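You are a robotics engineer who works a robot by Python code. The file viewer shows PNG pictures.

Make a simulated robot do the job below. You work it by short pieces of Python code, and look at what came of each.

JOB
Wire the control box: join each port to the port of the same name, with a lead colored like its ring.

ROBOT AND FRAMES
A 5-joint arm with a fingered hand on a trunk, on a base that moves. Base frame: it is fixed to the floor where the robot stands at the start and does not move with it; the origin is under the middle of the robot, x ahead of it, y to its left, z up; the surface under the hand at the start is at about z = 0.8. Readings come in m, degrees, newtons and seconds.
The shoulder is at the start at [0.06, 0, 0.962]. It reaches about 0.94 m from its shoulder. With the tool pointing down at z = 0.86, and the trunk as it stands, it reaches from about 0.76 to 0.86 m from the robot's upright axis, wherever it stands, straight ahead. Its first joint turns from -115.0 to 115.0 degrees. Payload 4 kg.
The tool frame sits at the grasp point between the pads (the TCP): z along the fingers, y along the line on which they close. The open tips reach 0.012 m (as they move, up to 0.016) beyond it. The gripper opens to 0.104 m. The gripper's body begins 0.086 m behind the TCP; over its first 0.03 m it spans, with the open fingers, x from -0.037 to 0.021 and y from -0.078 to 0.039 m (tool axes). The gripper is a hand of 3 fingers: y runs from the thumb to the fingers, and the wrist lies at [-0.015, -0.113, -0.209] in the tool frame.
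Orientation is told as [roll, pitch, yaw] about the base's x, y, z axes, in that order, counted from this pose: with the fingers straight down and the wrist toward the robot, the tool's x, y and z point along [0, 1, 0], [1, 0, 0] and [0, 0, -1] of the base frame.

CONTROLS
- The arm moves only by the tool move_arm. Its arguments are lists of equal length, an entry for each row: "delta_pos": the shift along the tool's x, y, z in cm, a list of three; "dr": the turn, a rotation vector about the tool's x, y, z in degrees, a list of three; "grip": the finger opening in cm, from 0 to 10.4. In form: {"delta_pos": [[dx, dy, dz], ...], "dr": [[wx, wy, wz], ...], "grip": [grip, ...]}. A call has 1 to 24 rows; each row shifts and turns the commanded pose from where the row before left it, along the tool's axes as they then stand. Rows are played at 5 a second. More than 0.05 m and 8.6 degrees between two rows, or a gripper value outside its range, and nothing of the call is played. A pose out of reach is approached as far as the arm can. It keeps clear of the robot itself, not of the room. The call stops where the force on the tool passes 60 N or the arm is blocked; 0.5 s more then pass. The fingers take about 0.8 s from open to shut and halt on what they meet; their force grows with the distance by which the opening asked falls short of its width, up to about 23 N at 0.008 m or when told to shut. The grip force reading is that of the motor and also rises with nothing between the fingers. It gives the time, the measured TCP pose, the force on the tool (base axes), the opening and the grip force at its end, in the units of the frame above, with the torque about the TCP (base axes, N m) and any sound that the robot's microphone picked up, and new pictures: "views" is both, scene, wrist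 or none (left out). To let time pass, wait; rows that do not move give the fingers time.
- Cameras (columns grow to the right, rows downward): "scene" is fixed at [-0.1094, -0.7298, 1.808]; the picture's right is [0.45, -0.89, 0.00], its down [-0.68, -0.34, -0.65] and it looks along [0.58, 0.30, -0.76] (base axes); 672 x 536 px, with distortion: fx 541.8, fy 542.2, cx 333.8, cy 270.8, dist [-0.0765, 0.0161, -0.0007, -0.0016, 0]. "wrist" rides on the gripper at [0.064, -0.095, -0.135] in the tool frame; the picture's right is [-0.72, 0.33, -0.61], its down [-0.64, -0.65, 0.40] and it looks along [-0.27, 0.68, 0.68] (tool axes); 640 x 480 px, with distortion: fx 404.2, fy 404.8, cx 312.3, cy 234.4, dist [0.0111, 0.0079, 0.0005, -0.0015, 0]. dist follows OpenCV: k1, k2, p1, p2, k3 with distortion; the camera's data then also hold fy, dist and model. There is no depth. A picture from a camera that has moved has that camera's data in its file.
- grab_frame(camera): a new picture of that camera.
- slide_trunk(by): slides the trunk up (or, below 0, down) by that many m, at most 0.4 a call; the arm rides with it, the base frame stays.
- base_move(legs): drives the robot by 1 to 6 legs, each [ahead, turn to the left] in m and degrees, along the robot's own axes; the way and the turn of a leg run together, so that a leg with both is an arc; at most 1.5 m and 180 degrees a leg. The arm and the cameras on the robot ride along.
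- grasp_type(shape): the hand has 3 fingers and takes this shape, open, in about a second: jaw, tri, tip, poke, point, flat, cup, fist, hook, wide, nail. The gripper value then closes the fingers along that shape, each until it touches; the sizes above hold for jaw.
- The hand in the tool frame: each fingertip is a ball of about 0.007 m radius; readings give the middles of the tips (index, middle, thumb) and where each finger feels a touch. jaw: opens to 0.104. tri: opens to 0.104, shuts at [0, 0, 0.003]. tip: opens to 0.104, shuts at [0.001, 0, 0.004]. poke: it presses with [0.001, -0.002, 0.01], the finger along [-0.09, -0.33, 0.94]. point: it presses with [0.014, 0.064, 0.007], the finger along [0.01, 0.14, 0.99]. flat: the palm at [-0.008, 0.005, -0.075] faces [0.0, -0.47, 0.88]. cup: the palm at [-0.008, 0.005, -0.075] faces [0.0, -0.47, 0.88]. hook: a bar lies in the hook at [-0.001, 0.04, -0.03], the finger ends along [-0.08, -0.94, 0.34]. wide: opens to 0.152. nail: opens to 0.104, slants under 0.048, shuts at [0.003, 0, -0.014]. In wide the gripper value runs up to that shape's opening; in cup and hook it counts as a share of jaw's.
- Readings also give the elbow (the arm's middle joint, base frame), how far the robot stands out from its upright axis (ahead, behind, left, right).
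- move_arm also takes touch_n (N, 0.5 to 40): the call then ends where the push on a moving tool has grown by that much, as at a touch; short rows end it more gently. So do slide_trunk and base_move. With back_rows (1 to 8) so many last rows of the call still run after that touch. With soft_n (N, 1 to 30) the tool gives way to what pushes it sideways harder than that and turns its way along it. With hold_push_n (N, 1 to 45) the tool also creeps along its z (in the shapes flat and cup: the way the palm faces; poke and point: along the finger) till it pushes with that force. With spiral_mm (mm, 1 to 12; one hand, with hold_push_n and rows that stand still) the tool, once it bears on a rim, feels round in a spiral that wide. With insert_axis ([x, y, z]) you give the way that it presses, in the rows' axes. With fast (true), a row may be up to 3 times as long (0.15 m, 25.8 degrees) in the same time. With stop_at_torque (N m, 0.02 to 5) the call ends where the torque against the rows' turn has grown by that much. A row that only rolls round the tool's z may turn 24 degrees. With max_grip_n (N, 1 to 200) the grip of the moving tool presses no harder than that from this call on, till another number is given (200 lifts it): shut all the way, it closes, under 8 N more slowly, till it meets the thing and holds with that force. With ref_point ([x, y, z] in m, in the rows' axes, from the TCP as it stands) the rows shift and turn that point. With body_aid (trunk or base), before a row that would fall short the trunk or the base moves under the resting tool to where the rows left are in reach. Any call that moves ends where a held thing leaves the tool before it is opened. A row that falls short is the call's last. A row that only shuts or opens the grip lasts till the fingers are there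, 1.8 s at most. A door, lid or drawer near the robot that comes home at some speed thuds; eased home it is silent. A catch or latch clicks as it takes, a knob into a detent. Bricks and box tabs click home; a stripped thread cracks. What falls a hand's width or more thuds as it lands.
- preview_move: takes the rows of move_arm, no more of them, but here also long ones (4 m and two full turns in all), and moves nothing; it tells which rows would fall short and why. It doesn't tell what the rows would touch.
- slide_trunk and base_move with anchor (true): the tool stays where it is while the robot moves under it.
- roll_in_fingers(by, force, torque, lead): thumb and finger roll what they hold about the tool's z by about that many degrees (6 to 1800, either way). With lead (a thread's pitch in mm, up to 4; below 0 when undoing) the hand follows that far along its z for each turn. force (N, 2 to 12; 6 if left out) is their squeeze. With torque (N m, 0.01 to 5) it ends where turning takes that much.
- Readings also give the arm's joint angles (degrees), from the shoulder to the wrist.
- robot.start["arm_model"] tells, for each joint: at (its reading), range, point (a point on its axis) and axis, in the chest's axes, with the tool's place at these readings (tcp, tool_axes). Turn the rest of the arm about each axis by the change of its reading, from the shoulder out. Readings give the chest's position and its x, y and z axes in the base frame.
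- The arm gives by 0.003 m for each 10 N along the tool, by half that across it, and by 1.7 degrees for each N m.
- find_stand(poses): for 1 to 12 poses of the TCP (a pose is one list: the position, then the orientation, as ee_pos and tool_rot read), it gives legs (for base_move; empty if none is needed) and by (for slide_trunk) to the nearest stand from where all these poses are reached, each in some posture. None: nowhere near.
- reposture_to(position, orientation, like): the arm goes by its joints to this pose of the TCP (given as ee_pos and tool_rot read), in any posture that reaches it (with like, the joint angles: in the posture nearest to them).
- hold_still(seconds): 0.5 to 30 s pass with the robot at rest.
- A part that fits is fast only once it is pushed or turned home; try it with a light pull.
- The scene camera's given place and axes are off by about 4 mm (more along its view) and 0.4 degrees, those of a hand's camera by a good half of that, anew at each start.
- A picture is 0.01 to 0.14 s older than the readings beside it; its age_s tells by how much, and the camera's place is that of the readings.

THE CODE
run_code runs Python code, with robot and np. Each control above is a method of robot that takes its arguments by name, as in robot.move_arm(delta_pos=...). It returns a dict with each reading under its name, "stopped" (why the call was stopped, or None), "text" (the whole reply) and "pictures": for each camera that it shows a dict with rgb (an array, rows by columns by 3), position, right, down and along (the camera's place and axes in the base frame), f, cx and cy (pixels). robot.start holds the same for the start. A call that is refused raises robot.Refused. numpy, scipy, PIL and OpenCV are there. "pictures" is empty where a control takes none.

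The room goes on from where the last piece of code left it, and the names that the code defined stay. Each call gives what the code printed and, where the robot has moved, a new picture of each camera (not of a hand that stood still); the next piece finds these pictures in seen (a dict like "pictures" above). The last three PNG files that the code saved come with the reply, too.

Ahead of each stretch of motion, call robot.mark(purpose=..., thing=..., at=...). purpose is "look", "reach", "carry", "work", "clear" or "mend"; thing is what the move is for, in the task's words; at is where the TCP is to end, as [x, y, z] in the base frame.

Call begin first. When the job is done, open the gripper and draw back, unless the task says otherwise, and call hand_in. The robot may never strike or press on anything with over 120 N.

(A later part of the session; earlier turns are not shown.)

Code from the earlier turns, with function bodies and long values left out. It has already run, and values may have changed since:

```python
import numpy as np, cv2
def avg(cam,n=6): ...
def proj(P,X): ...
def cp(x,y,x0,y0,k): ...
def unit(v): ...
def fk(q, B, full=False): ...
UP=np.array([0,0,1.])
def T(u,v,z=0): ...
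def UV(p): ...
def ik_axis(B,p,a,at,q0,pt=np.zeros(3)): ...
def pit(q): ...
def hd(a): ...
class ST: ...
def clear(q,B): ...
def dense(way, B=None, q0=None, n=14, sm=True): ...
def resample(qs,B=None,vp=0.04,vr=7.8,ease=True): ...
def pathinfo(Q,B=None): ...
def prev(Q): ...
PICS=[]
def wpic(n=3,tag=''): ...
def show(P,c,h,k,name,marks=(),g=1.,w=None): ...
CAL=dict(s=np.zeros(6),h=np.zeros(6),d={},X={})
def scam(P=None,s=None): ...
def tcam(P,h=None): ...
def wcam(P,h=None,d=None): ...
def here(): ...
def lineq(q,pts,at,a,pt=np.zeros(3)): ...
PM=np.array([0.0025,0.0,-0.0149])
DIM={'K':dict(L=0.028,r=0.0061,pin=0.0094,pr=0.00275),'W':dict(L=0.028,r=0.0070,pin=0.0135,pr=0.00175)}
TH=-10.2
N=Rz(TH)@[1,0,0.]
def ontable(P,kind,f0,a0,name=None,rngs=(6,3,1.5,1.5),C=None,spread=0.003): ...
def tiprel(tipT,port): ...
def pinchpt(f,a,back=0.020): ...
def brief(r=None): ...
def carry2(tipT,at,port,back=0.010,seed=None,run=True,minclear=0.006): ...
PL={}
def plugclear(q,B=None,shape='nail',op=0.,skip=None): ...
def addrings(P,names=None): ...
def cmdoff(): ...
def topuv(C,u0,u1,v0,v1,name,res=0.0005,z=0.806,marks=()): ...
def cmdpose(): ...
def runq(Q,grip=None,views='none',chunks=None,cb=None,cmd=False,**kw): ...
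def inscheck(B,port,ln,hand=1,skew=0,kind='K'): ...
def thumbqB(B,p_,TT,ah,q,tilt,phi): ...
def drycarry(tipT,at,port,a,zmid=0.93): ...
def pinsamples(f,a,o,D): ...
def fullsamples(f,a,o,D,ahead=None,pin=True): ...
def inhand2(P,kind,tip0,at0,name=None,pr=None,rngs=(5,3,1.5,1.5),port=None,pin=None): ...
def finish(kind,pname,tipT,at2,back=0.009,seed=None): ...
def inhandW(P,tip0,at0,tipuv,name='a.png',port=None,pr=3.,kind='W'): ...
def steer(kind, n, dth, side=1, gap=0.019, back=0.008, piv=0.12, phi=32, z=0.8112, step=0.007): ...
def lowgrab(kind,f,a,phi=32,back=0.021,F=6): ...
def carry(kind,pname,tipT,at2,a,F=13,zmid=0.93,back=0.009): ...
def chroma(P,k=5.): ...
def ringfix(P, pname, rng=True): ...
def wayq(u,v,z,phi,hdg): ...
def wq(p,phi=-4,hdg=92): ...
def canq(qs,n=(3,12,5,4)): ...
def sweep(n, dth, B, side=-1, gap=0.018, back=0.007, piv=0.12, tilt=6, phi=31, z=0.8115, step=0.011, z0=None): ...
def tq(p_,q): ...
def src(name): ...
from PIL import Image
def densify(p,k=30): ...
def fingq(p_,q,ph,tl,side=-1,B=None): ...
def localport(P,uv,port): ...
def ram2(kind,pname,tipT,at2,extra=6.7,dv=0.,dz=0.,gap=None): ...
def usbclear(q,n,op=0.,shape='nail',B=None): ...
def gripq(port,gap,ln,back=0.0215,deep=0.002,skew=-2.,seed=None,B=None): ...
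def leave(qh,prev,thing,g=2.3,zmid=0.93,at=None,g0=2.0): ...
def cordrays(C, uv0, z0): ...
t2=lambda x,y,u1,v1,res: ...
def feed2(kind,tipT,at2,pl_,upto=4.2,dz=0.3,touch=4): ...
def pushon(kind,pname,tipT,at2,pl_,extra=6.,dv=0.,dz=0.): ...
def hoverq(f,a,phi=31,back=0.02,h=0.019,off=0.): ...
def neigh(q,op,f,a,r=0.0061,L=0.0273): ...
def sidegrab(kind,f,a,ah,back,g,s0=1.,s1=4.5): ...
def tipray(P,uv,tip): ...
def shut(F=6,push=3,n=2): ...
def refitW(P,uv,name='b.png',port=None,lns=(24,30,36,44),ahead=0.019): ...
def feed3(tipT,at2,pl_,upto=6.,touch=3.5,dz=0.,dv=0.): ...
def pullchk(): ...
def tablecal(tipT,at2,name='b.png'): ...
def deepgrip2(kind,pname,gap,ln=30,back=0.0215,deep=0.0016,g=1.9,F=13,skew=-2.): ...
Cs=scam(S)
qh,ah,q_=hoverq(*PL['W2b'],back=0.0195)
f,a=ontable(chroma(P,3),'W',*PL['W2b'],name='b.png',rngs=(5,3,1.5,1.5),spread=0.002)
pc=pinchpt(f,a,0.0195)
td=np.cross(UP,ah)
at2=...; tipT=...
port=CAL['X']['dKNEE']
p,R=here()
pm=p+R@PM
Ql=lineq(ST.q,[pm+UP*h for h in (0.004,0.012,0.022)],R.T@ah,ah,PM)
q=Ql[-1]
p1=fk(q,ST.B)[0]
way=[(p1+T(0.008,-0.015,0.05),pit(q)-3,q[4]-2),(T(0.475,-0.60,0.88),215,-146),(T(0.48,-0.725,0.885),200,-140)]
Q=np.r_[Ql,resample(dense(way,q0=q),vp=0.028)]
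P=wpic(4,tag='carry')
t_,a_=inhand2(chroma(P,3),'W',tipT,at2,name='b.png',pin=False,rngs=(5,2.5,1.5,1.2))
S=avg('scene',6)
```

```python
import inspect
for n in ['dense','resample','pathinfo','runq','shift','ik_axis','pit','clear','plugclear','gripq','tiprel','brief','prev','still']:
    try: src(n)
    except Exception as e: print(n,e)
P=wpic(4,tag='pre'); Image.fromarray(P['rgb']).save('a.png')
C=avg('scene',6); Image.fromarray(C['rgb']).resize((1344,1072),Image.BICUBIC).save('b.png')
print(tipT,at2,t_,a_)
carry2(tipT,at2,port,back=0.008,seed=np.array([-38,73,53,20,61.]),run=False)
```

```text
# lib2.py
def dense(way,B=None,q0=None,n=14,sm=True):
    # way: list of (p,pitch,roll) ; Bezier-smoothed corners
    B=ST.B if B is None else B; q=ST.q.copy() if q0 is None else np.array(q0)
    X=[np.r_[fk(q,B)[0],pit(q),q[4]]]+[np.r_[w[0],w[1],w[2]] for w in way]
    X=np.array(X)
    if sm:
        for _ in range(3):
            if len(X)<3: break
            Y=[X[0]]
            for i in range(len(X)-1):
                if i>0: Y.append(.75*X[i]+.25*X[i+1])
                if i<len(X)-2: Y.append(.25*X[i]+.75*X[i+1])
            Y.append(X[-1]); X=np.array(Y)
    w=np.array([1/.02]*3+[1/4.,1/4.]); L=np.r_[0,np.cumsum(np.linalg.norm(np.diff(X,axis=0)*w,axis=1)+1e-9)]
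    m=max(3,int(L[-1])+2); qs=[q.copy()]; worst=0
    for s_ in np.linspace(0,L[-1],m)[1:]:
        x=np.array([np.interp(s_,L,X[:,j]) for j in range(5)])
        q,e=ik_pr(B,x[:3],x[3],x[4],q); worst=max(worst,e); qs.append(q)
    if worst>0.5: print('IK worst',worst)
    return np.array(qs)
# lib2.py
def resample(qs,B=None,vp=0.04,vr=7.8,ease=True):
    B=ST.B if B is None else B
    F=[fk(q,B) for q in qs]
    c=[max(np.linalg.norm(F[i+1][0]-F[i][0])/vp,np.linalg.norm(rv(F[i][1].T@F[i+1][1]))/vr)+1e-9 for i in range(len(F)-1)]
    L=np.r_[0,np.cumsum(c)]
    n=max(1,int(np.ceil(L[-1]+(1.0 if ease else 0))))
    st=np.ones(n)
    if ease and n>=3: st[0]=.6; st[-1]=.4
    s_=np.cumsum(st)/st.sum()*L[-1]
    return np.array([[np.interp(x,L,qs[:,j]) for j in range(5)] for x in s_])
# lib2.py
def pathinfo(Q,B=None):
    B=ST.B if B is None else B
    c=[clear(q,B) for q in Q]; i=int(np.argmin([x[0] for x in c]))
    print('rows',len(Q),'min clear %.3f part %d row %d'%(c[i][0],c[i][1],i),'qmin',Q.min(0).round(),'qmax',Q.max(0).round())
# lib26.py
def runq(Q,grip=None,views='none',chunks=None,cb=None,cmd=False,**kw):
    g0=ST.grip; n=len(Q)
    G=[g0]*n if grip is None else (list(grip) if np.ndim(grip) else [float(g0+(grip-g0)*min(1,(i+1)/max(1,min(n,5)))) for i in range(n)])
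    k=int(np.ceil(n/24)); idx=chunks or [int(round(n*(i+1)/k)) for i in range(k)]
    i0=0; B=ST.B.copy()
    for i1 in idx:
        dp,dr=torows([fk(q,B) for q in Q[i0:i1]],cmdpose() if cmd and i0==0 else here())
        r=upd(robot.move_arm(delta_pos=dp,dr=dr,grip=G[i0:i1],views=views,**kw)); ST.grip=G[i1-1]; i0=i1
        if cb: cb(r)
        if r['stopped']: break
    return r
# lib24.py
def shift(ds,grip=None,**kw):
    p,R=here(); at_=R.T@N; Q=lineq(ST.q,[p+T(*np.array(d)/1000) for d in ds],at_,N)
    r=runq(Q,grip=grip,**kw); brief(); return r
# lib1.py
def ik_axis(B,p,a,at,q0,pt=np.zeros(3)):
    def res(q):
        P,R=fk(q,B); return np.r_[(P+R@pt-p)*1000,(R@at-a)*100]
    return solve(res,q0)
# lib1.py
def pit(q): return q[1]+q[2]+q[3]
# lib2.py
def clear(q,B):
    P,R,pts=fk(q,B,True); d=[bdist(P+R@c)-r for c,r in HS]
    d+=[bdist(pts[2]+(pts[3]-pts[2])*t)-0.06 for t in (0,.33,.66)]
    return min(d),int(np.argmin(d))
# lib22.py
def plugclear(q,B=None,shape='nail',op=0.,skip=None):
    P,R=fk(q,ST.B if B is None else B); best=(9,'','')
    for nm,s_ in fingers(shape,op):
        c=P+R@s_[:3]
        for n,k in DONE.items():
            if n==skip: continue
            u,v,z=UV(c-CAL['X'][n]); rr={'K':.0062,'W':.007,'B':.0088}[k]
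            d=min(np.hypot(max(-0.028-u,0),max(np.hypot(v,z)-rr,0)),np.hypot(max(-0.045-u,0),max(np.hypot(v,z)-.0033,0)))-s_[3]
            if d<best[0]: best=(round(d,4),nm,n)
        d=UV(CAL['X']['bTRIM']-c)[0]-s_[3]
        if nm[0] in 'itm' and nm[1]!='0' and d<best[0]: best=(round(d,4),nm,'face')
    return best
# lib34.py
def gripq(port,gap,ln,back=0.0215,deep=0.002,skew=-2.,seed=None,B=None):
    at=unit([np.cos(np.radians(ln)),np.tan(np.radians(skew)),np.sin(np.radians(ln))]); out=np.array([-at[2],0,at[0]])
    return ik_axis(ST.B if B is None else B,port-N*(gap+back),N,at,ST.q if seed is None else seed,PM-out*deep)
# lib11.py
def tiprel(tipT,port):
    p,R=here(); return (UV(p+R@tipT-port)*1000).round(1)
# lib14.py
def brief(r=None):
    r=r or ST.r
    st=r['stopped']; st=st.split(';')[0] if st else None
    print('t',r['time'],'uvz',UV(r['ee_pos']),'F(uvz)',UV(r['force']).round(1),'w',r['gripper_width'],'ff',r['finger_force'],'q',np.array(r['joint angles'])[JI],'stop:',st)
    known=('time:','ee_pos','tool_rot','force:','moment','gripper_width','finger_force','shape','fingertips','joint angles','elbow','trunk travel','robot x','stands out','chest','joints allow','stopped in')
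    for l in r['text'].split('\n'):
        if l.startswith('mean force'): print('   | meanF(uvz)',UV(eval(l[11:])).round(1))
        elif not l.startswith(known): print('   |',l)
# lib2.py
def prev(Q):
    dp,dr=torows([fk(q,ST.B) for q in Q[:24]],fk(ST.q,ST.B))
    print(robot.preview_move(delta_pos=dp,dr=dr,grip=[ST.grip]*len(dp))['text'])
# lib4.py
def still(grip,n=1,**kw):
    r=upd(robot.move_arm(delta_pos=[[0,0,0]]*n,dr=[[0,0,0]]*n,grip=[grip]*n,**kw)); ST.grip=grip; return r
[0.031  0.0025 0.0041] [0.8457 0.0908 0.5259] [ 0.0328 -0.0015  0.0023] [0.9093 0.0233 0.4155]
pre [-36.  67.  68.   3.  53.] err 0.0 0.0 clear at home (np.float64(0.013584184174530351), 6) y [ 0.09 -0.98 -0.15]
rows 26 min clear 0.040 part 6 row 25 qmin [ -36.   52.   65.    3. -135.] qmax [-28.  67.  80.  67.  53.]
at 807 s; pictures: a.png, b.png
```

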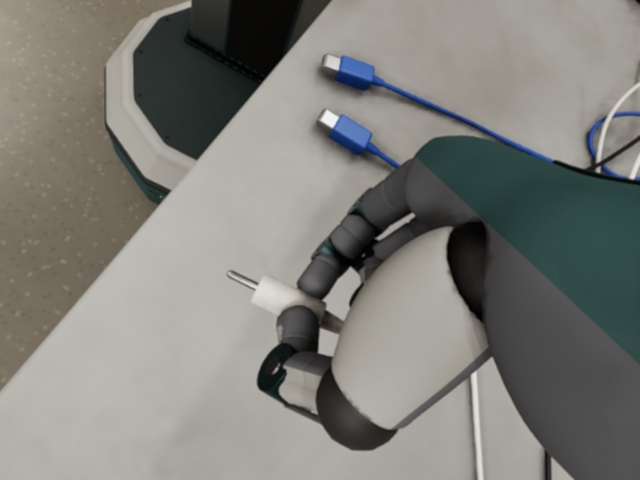

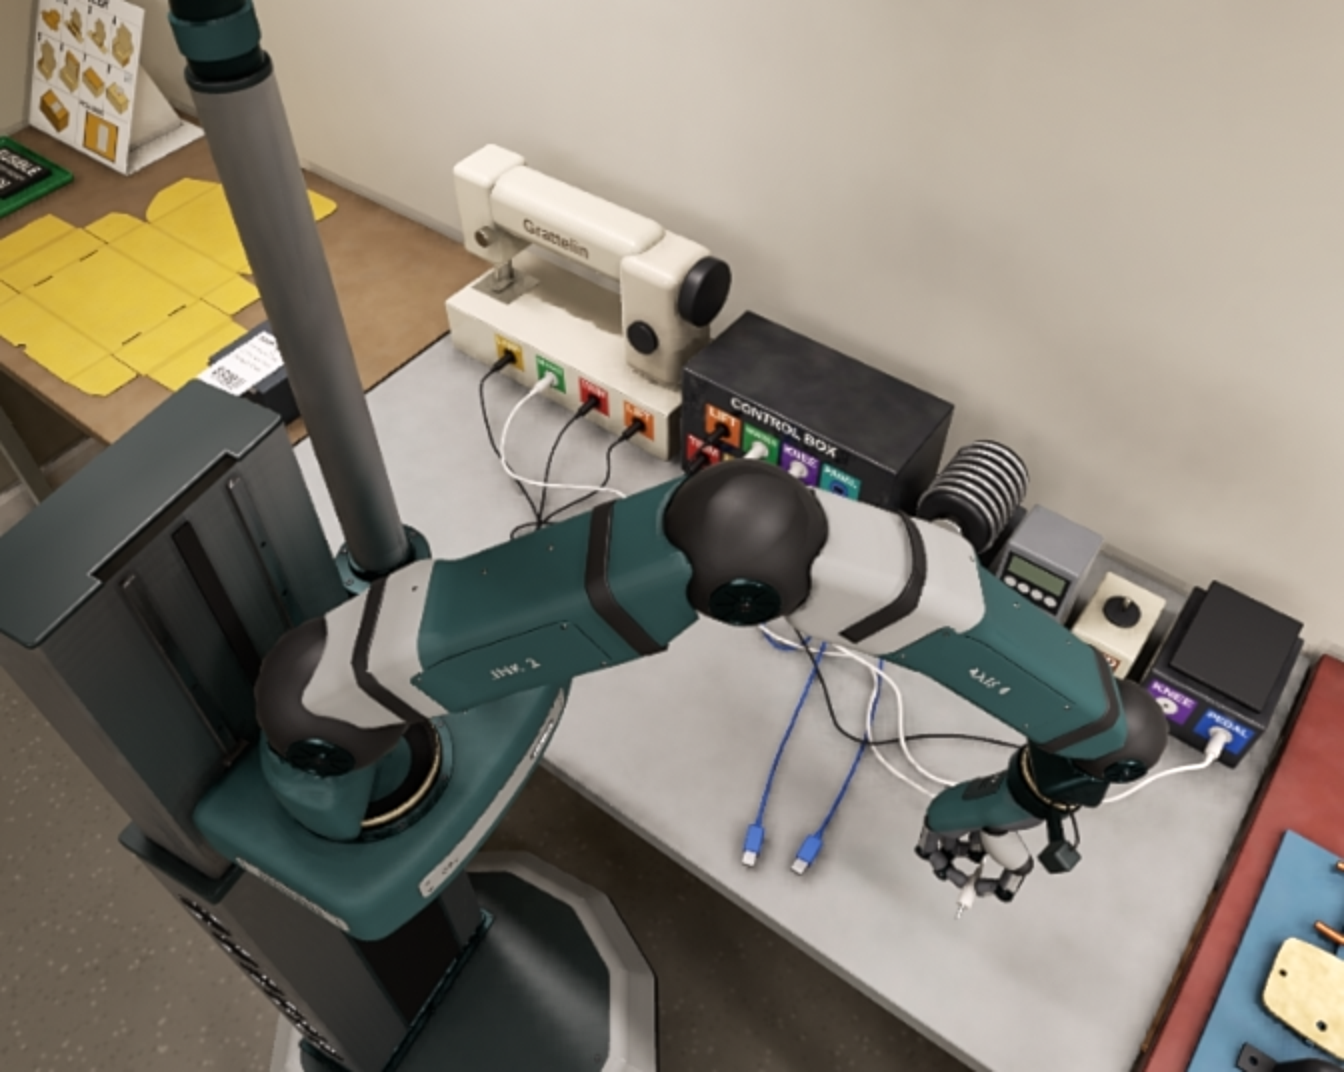

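```python
t_,a_=refitW(P,np.array([226.5,272.5]),name='b.png')
for ln in (25,28,31,34): print(ln,inscheck(ST.B,port,ln,kind='W'))
tipT=t_.copy(); ln=np.radians(27.); at2=unit([np.cos(ln),0.025,np.sin(ln)])
qp,e=ik_axis(ST.B,port-N*0.010,N,at2,np.array([-38,73,53,20,61.]),tipT); pp=fk(qp,ST.B)[0]; print(qp.round(),e,UV(pp),pit(qp),pit(ST.q))
way=[(T(0.57,-0.685,0.93),178.,-30.),(T(0.69,-0.775,0.885),pit(qp)+5,qp[4]-5),(pp,pit(qp),qp[4])]
Q=resample(dense(way),vp=0.025); pathinfo(Q)
for q in Q[::2]:
    p,R=fk(q,ST.B); print(UV(p).round(3),q.round(),'tail',UV(p+R@(tipT-at2*0.062)).round(3),'ax',UV(R@at2).round(2))
```

```text
inhandW lean 22.9 skew 0.5 sd [1.  0.8] ahead 19.9 off [-1.7 -0.5  4. ] tip [ 0.0328 -0.0024  0.0028] good ['22/24', '14/15', '0/4'] score 23.8 bias -0.39
b.png origin [179 235] k 5
25 e 0.0 q [-38.  77.  42.  34.  59.] tilt 20 clr 0.012 plugs 0.0048 i2 dPEDAL / 0.0009
28 e 0.0 q [-38.  74.  48.  26.  60.] tilt 18 clr 0.013 plugs 0.0057 i2 dPEDAL / 0.0019
31 e 0.0 q [-38.  73.  53.  20.  61.] tilt 16 clr 0.015 plugs 0.0061 t1 face / 0.0029
34 e 0.0 q [-38.  71.  57.  13.  62.] tilt 14 clr 0.016 plugs 0.0061 i1 face / 0.0039
[-36.  70.  58.  20.  56.] 1.5707010884649429e-13 [ 0.7639 -0.7971  0.8326] 147.50550459285998 200.0
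rows 29 min clear 0.042 part 6 row 28 qmin [ -36.   48.   58.   19. -135.] qmax [-28.  70.  81.  67.  56.]
[ 0.483 -0.723  0.887] [ -28.   51.   80.   67. -135.] tail [ 0.511 -0.72   0.906] ax [-0.98 -0.04 -0.21]
[ 0.497 -0.717  0.894] [ -30.   50.   81.   64. -119.] tail [ 0.525 -0.719  0.912] ax [-0.97  0.18 -0.18]
[ 0.51  -0.711  0.9  ] [ -31.   50.   81.   62. -102.] tail [ 0.538 -0.719  0.918] ax [-0.9   0.4  -0.19]
[ 0.524 -0.706  0.906] [-32.  49.  80.  60. -86.] tail [ 0.549 -0.719  0.925] ax [-0.77  0.6  -0.23]
[ 0.537 -0.702  0.912] [-33.  49.  80.  57. -71.] tail [ 0.558 -0.719  0.932] ax [-0.59  0.75 -0.28]
[ 0.551 -0.699  0.916] [-34.  48.  80.  55. -55.] tail [ 0.567 -0.721  0.938] ax [-0.38  0.86 -0.34]
[ 0.566 -0.7    0.918] [-34.  48.  80.  52. -40.] tail [ 0.575 -0.723  0.941] ax [-0.13  0.91 -0.39]
[ 0.583 -0.704  0.918] [-34.  48.  80.  48. -26.] tail [ 0.584 -0.728  0.943] ax [ 0.12  0.9  -0.42]
[ 0.6   -0.711  0.916] [-34.  48.  79.  44. -11.] tail [ 0.594 -0.734  0.941] ax [ 0.37  0.82 -0.43]
[ 0.62  -0.723  0.911] [-33.  49.  79.  40.   3.] tail [ 0.606 -0.742  0.936] ax [ 0.6   0.69 -0.41]
[ 0.641 -0.738  0.903] [-33.  50.  79.  34.  18.] tail [ 0.621 -0.753  0.926] ax [ 0.78  0.51 -0.35]
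[ 0.666 -0.755  0.893] [-33.  52.  78.  28.  32.] tail [ 0.64  -0.764  0.913] ax [ 0.92  0.31 -0.25]
[ 0.698 -0.774  0.877] [-34.  56.  75.  22.  46.] tail [ 0.668 -0.777  0.893] ax [ 0.99  0.1  -0.12]
[ 0.737 -0.789  0.852] [-35.  63.  66.  19.  54.] tail [ 0.706 -0.79   0.866] ax [ 1.    0.01 -0.03]
[ 0.764 -0.797  0.833] [-36.  70.  58.  20.  56.] tail [ 0.732 -0.797  0.845] ax [1. 0. 0.]
at 807 s; pictures: b.png
```

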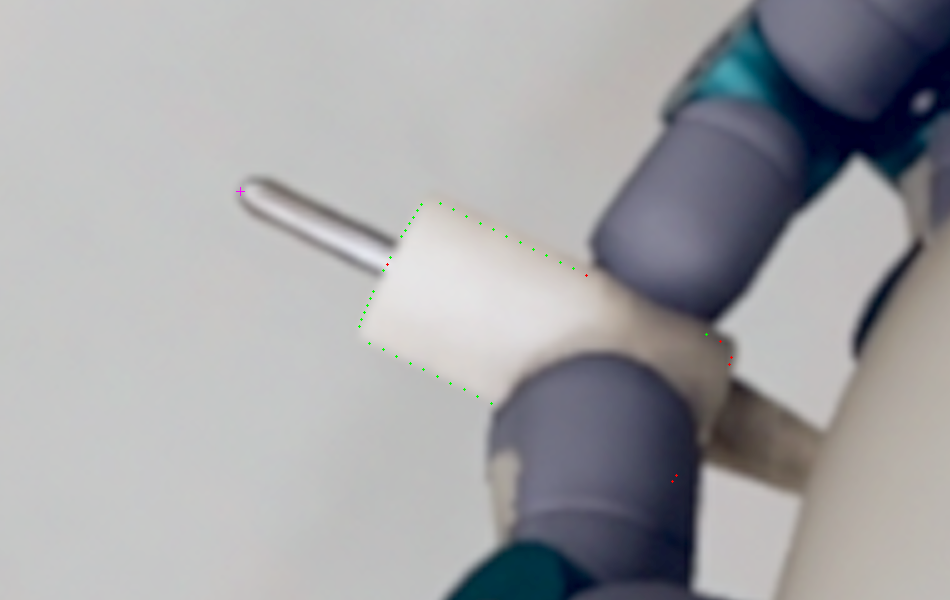

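```python
ln=np.radians(26.); at2=unit([np.cos(ln),0.015,np.sin(ln)])
qp,e=ik_axis(ST.B,port-N*0.010,N,at2,np.array([-38,73,53,20,61.]),tipT); pp=fk(qp,ST.B)[0]
way=[(T(0.57,-0.665,0.925),176.,-25.),(T(0.69,-0.765,0.88),pit(qp)+4,qp[4]-5),(pp,pit(qp),qp[4])]
Q=resample(dense(way),vp=0.025); pathinfo(Q)
k=[i for i,q in enumerate(Q) if UV(fk(q,ST.B)[0])[0]<0.665][-1]+1; print(k,len(Q))
robot.mark(purpose='carry',thing='white lead plug to the KNEE port of the pedal unit',at=[float(x) for x in pp])
r=runq(Q[:k]); brief(); P=wpic(4,tag='carry'); show(P,(250,280),55,5,'a.png',w=80)
```

```text
rows 29 min clear 0.042 part 6 row 28 qmin [ -36.   45.   56.   21. -135.] qmax [-28.  70.  85.  67.  56.]
23 29
t 811.8 uvz [ 0.6655 -0.7399  0.8866] F(uvz) [ 0.8  0.6 -0.1] w 0.0053 ff 7.7 q [-34.   51.2  80.7  26.5  32.8] stop: None
   | touch: [[0.0028, 0.0036, -0.011], -, [0.0015, -0.0078, -0.0105]]
a.png origin 170 225 k 5
at 812 s; pictures: scene, wrist, a.png
```

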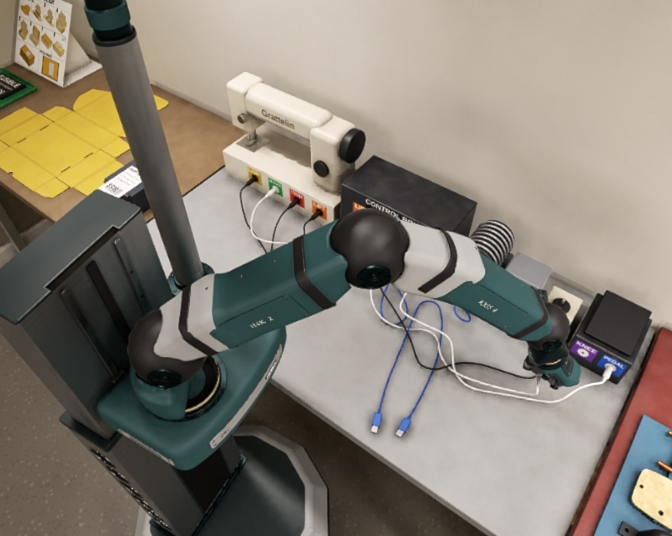

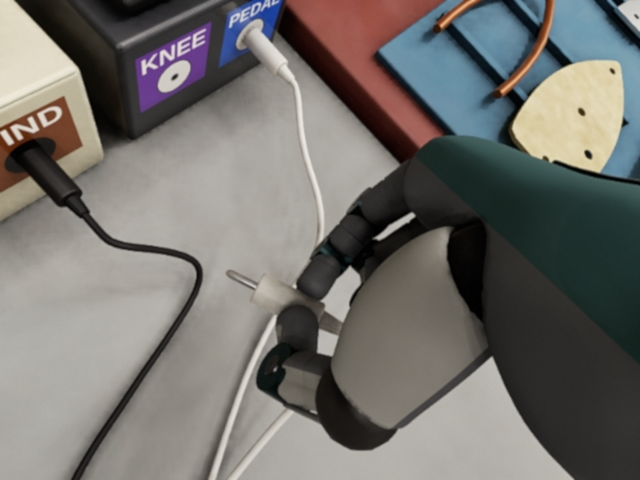

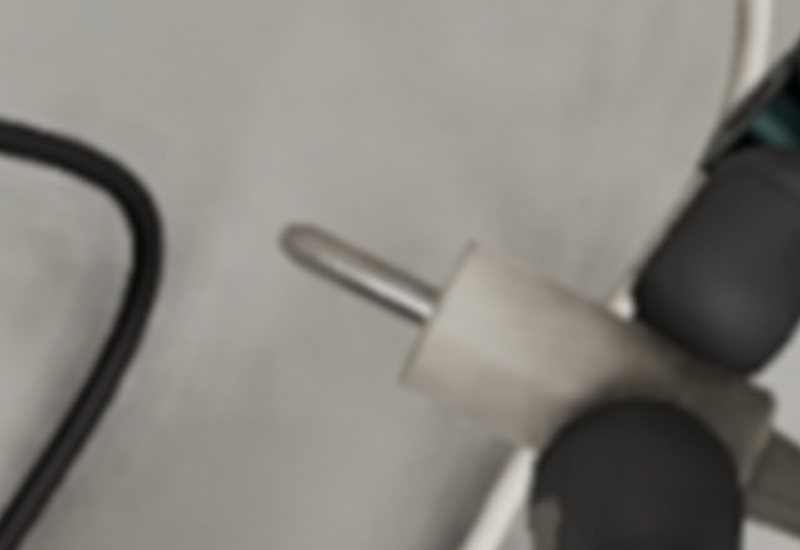

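```python
C=avg('scene',8); show(C,(480,340),80,5,'a.png',w=130); addrings(P)
```

```text
a.png origin 350 260 k 5
rings [('dKNEE', [-1.9, 2.0], 1.0)]
at 812 s; pictures: a.png
```

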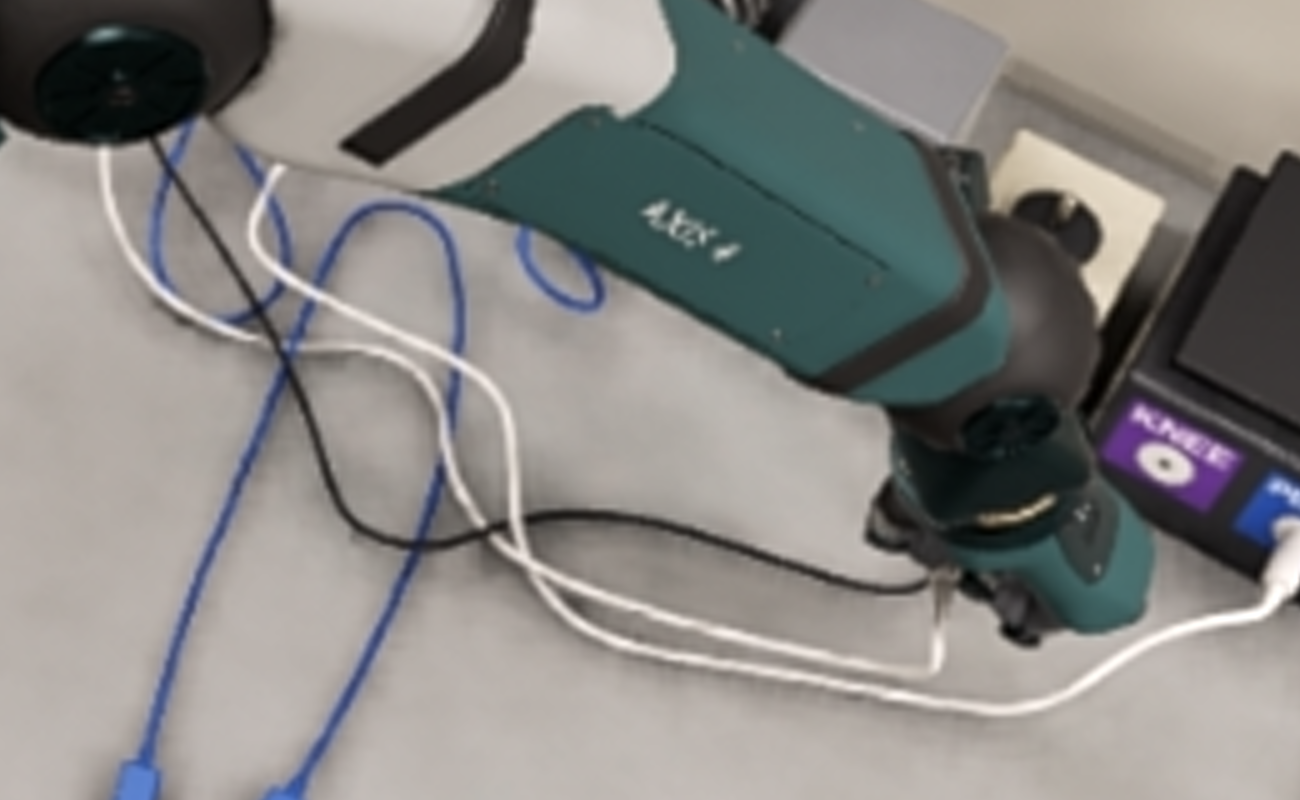

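```python
Q2=resample(np.vstack([ST.q[None],Q[k:]]),vp=0.02); pathinfo(Q2)
r=runq(Q2); brief(); P=wpic(6,tag='pre'); addrings(P); show(P,(235,280),40,10,'c.png',w=50,marks=proj(wcam(P),[port]))
```

```text
rows 8 min clear 0.042 part 6 row 7 qmin [-36.  52.  56.  21.  37.] qmax [-34.  70.  79.  25.  56.]
t 814.4 uvz [ 0.761  -0.7992  0.8338] F(uvz) [-0.7 -0.   0.9] w 0.0052 ff 3.5 q [-35.9  70.4  55.5  23.6  55.8] stop: None
   | touch: [[0.001, 0.0038, -0.0098], -, [0.0001, -0.0083, -0.0083]]
rings [('dKNEE', [0.8, 1.1], 0.82)]
c.png origin 185 240 k 10
at 815 s; pictures: scene, wrist, c.png
```

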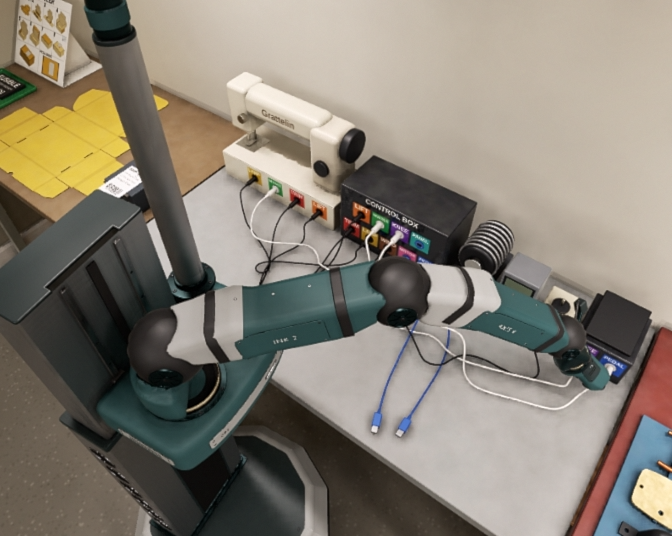

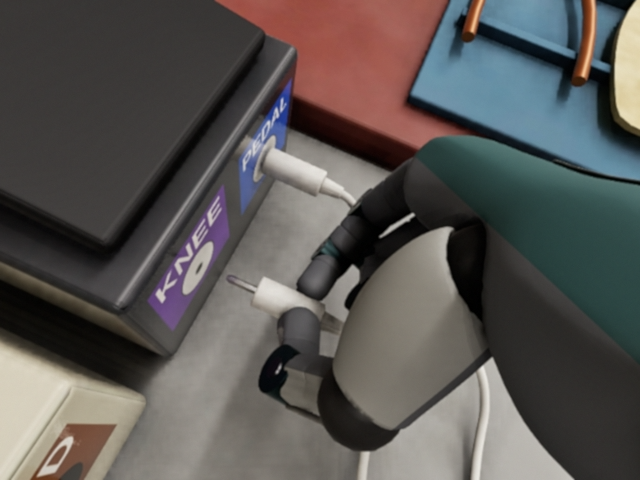

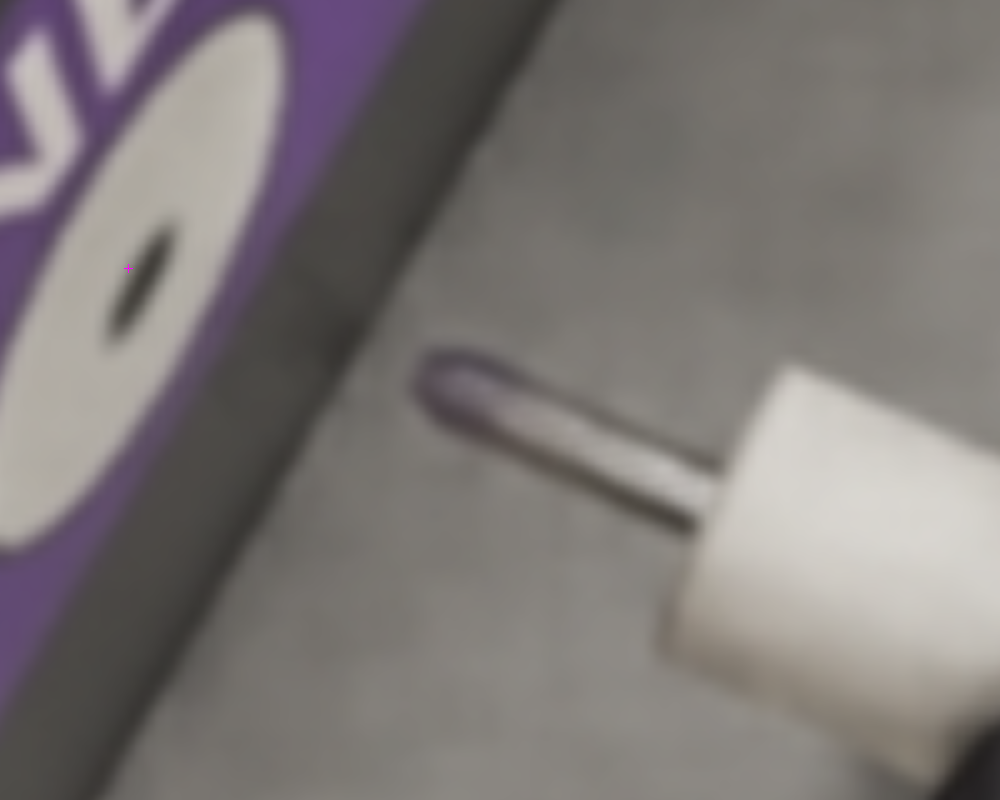

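```python
print(UV(pp),UV(here()[0]),ST.r['fingertips'])
print(ST.r['text'])
t_,a_=refitW(P,cp(412,377,185,240,10),name='b.png',port=port,lns=(18,24,30,36,44))
pl_=localport(P,cp(142,283,185,240,10),port)
```

```text
[ 0.7637 -0.7966  0.8332] [ 0.762  -0.7991  0.8336] [[0.0025, 0.0094, -0.0129], [-0.0093, -0.0034, -0.0563], [0.0032, -0.0134, -0.0147]]
time: 814.4
ee_pos: [0.6075, -0.9213, 0.8338]
tool_rot: [26.0, 16.9, -99.5]
force: [-0.7, 0.1, 0.9]
moment: [-0.02, 0.0, -0.01]
gripper_width: 0.0052
finger_force: 3.5
shape: nail
fingertips: [[0.0025, 0.0094, -0.0129], [-0.0093, -0.0034, -0.0563], [0.0032, -0.0134, -0.0147]]
touch: [[0.001, 0.0038, -0.0098], -, [0.0001, -0.0083, -0.0083]]
joint angles: [-35.9, 70.4, 0.0, 55.5, 0.0, 23.6, 55.8]
elbow: [0.3393, -0.5938, 1.2171]
joints allow a turn about the tool's z of: [0.0, 0.0]
trunk travel left (down, up): [-0.652, 0.338]
robot x, y, heading: [0.1518, -0.259, -91.7]
stands out: [0.709, 0.286, 0.492, 0.326]
chest position: [0.155, -0.2584, 1.1393]
chest axes: [[-0.0301, -0.9995, 0.0], [0.9995, -0.0301, -0.0002], [0.0002, 0.0, 1.0]]
inhandW lean 20.7 skew -4.4 sd [0.8 0.6] ahead 19.9 off [-1.8  0.1  4.8] tip [ 0.0324 -0.0044  0.0029] good ['19/24', '10/15', '2/4'] score 18.9 bias 0.47
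   tip-port [-12.   -0.6   0.5] axis off (v,z deg) [3.4 6.3]
b.png origin [179 237] k 5
local shift [-0.7  0.2 -0.3]
at 815 s; pictures: b.png
```

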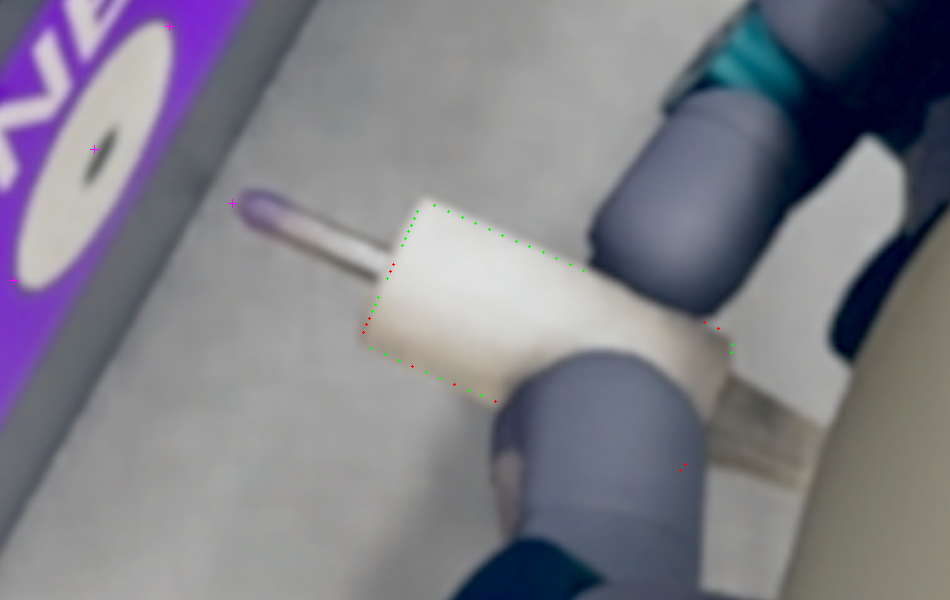

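```python
for P_ in PICS[-12:]: print(P_['id'],P_['tag'],P_['r']['time'],P_['r']['gripper_width'],P_['r']['finger_force'],P_['r']['fingertips'],P_['r'].get('touch'),UV(P_['r']['ee_pos']).round(3))
print(proj(tcam(P),np.array([0.031,0.0025,0.0041])))
ims=[show(P_,(275,295),50,3,None,w=70) for P_ in PICS[-9:]]
Image.fromarray(np.vstack([np.hstack(ims[i:i+3]) for i in (0,3,6)])).save('a.png')
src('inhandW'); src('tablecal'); print(DIM)
```

```text
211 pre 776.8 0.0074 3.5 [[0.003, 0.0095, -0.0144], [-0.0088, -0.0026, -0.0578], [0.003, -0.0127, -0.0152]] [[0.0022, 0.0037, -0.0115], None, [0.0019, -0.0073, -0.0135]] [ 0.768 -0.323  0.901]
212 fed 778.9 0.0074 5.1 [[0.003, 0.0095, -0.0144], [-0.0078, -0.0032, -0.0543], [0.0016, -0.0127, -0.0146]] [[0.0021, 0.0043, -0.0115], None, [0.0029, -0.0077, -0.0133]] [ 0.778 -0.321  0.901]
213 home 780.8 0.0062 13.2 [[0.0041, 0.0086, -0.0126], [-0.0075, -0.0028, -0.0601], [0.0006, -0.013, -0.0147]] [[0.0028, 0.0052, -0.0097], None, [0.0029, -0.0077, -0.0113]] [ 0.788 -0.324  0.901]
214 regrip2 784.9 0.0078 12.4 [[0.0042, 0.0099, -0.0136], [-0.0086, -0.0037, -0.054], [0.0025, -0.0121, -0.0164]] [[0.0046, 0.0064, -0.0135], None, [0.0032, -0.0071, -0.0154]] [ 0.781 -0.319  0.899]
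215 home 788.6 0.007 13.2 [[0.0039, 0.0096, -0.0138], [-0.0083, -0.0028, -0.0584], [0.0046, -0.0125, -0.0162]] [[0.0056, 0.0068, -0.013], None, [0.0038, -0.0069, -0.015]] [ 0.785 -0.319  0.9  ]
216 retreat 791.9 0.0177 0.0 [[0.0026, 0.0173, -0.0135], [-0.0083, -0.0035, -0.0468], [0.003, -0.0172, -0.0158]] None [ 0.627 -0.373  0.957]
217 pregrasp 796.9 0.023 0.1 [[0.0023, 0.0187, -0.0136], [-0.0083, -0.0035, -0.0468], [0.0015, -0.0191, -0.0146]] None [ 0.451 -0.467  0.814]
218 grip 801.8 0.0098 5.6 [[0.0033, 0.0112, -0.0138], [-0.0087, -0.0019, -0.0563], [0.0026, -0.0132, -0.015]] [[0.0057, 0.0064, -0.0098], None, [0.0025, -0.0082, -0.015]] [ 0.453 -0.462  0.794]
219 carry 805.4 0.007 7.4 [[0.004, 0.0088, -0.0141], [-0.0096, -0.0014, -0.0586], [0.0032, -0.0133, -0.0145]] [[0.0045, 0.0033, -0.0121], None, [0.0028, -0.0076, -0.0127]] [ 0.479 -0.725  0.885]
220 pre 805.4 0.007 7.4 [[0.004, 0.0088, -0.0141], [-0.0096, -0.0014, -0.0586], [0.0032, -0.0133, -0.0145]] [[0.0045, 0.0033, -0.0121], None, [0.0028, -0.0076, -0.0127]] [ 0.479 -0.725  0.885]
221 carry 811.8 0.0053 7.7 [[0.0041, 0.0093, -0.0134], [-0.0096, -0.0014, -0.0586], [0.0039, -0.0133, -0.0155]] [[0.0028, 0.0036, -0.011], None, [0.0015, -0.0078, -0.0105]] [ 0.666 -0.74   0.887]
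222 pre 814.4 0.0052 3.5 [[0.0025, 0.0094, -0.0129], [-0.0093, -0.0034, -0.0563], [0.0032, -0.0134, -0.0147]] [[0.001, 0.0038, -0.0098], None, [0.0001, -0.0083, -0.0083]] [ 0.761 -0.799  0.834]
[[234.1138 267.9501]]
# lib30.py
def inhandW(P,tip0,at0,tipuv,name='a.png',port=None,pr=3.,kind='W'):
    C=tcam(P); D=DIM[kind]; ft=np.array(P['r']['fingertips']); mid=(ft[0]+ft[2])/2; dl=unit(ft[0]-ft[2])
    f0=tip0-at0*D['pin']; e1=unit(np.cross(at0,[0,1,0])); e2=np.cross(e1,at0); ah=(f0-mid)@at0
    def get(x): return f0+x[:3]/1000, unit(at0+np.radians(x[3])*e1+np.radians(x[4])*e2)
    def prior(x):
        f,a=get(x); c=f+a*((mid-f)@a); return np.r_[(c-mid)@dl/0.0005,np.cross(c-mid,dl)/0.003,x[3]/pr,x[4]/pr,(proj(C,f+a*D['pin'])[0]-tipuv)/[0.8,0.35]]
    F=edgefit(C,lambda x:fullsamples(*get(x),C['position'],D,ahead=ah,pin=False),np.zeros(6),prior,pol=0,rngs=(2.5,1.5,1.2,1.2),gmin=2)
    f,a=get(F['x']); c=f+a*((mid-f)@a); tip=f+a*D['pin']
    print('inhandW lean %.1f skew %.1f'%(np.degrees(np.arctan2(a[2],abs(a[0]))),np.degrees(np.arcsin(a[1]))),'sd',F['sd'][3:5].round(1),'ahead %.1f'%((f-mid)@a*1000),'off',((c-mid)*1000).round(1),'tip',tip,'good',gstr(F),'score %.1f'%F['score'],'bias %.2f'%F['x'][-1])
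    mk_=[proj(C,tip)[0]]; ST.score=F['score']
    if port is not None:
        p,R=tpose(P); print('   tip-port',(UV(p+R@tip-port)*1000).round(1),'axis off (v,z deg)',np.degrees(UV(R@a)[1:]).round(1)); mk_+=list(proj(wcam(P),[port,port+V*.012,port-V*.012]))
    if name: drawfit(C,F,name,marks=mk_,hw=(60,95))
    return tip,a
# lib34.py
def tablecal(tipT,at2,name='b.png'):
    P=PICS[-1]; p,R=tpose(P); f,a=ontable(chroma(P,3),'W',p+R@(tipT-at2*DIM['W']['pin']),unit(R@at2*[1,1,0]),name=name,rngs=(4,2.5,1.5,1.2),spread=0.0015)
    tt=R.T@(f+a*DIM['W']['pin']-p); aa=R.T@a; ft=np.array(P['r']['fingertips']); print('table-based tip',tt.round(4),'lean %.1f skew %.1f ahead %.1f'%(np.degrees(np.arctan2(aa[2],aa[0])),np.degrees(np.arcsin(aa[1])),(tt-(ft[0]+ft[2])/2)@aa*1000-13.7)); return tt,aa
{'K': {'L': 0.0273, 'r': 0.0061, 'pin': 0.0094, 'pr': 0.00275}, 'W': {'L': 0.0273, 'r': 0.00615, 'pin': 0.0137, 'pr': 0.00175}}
at 815 s; pictures: a.png
```

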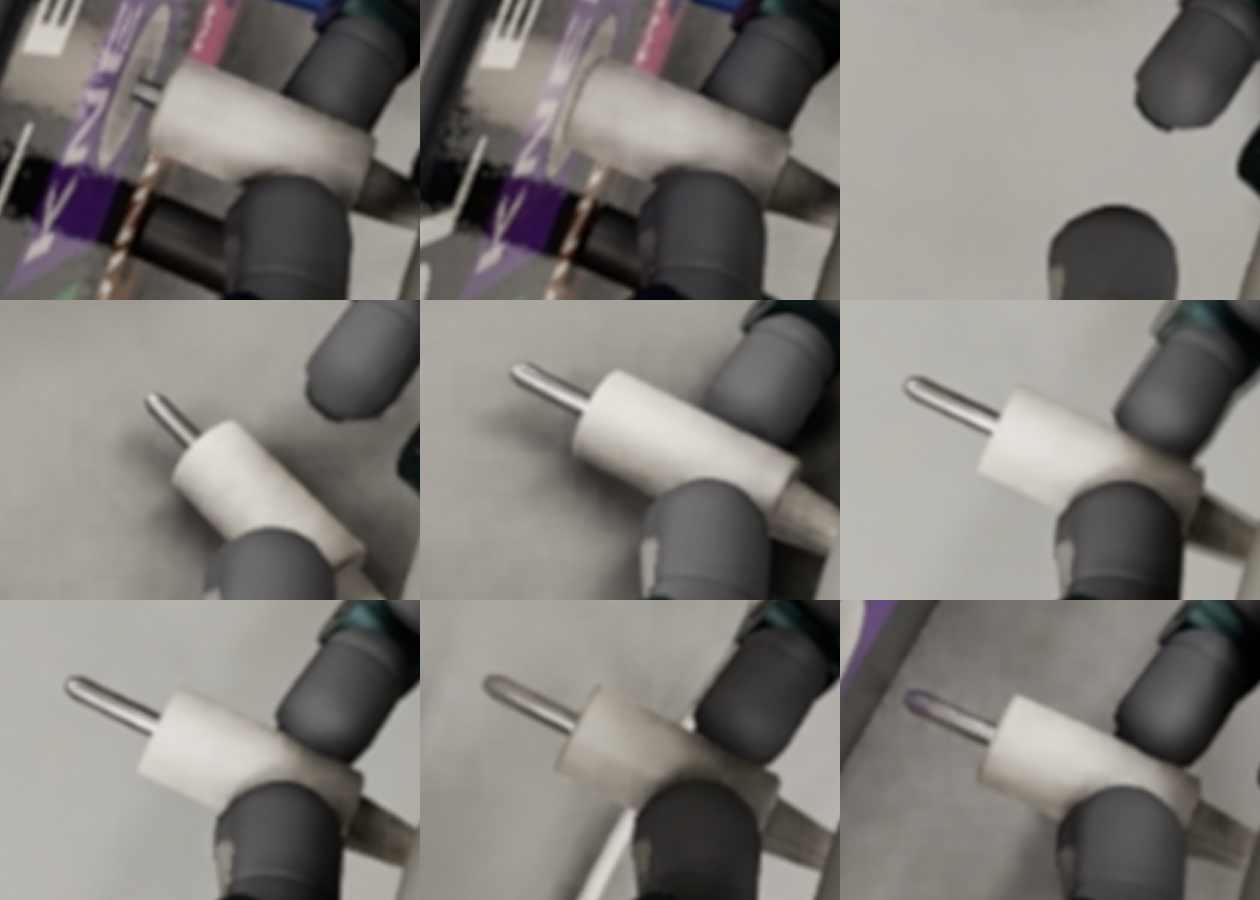

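```python
tipT=tipray(P,cp(412,377,185,240,10),t_); ln=np.radians(23.5); at2=unit([np.cos(ln),np.tan(np.radians(-3.)),np.sin(ln)])
print(tipT,tiprel(tipT,pl_))
for d in (0,6,13,17):
    q,e=ik_axis(ST.B,pl_+N*d/1000,N,at2,ST.q,tipT); print(d,q.round(1),round(e,2),np.round(clear(q,ST.B),3),plugclear(q),plugclear(q,op=0.005))
```

```text
[ 0.0321 -0.0043  0.0028] [-11.6  -0.9   0.8]
0 [-36.7  76.   41.9  38.2  59.7] 0.0 [0.029 5.   ] (np.float64(0.0059), 'i2', 'dPEDAL') (np.float64(0.0021), 'i2', 'dPEDAL')
6 [-37.   77.6  38.7  40.   60. ] 0.0 [0.023 5.   ] (np.float64(0.0057), 'i2', 'dPEDAL') (np.float64(0.0019), 'i2', 'dPEDAL')
13 [-37.4  79.7  34.4  42.3  60.4] 0.0 [0.016 5.   ] (np.float64(0.003), 'i2', 'dPEDAL') (np.float64(-0.0002), 'i1', 'dPEDAL')
17 [-37.6  81.2  31.6  43.8  60.7] 0.0 [0.012 5.   ] (np.float64(0.0018), 'i2', 'dPEDAL') (np.float64(-0.0019), 'i2', 'dPEDAL')
at 815 s; pictures: none, as the robot has not moved
```

```python
ln=np.radians(24.5); at2=unit([np.cos(ln),np.tan(np.radians(-1.5)),np.sin(ln)])
robot.mark(purpose='work',thing='white lead plug into the KNEE port of the pedal unit',at=[float(x) for x in here()[0]+N*0.026])
P=feed3(tipT,at2,pl_,upto=6.,touch=3.); show(P,(265,285),45,8,'c.png',w=70,marks=proj(wcam(P),[pl_])); print(tiprel(tipT,pl_))
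```

```text
clear [0.025 5.   ] (np.float64(0.0058), 'i2', 'dPEDAL')
t 817.5 uvz [ 0.7738 -0.7964  0.8336] F(uvz) [-0.3  0.1 -0.2] w 0.004 ff 6.0 q [-36.7  74.3  46.3  32.9  58.6] stop: stopped in row 11: the force on the tool changed by as much as was asked
   | touch: [[0.0013, 0.0045, -0.0078], -, [-0.0011, -0.0077, -0.0077]]
c.png origin 195 240 k 8
[ 1.8  0.6 -0.4]
at 818 s; pictures: scene, wrist, c.png
```

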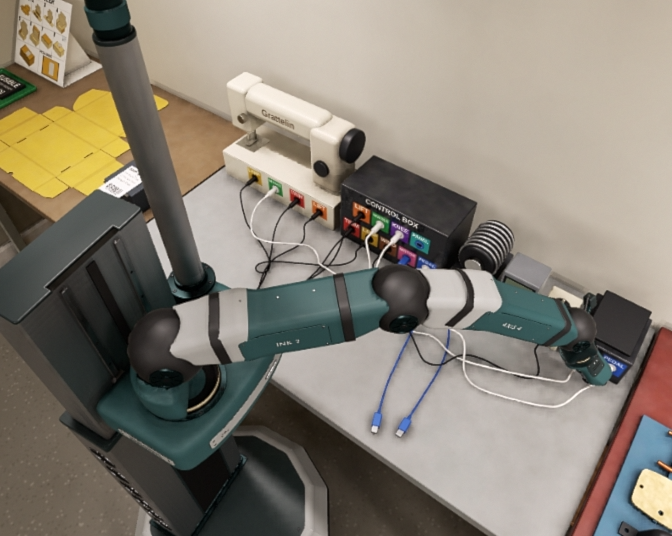

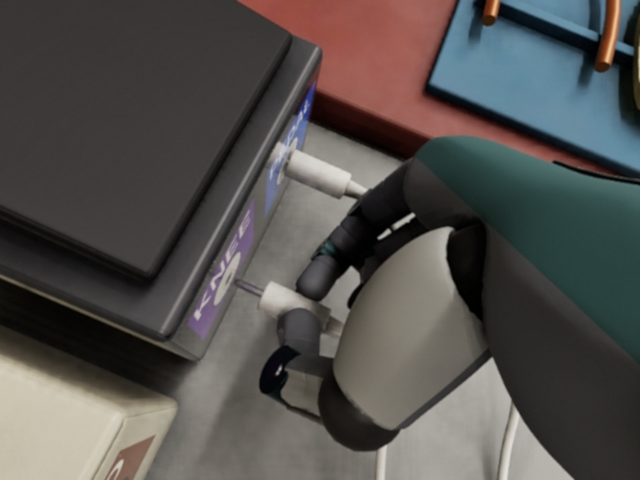

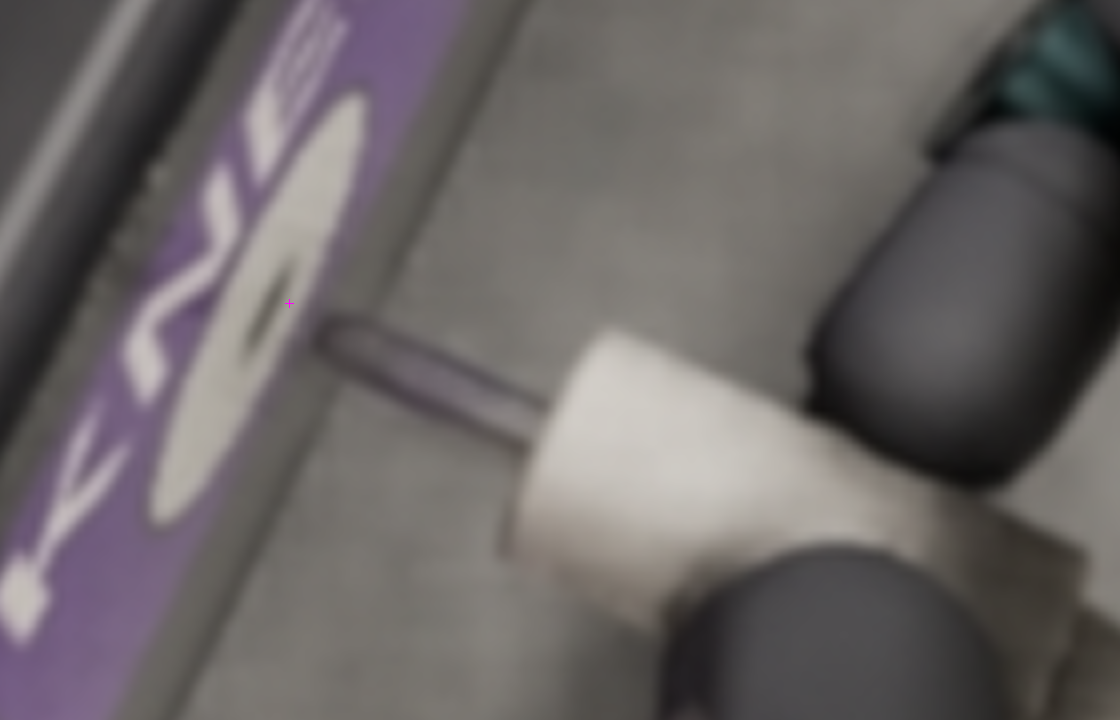

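```python
print(ST.r['fingertips'])
t2,a2=refitW(P,cp(316,336,195,240,8),name='b.png',port=port,lns=(14,18,24,30,36),ahead=0.016)
pl2=localport(P,cp(268,313,195,240,8),port)
addrings(P)
print(UV(cmdpose()[0]-here()[0])*1000)
C=avg('scene',8); show(C,(570,370),45,10,'a.png',w=60)
print(UV(unit(port-wcam(P)['position'])))
```

```text
[[0.0042, 0.0099, -0.0118], [-0.0093, -0.0034, -0.0563], [0.002, -0.0137, -0.0143]]
inhandW lean 28.2 skew 2.0 sd [1.  0.7] ahead 16.8 off [-2.7  0.2  5.1] tip [ 0.0273 -0.0007  0.0065] good ['14/24', '11/15', '4/4'] score 22.6 bias -0.03
   tip-port [-1.9 -0.6 -7. ] axis off (v,z deg) [-1.9 -4.6]
b.png origin [188 242] k 5
local shift [-0.   1.1 -0.2]
rings [('dKNEE', [-1.6, 1.6], 0.8)]
[-0.7598 -1.3884  0.7054]
a.png origin 510 325 k 10
[ 0.1574 -0.2126 -0.9644]
at 818 s; pictures: scene, wrist, b.png, a.png
```

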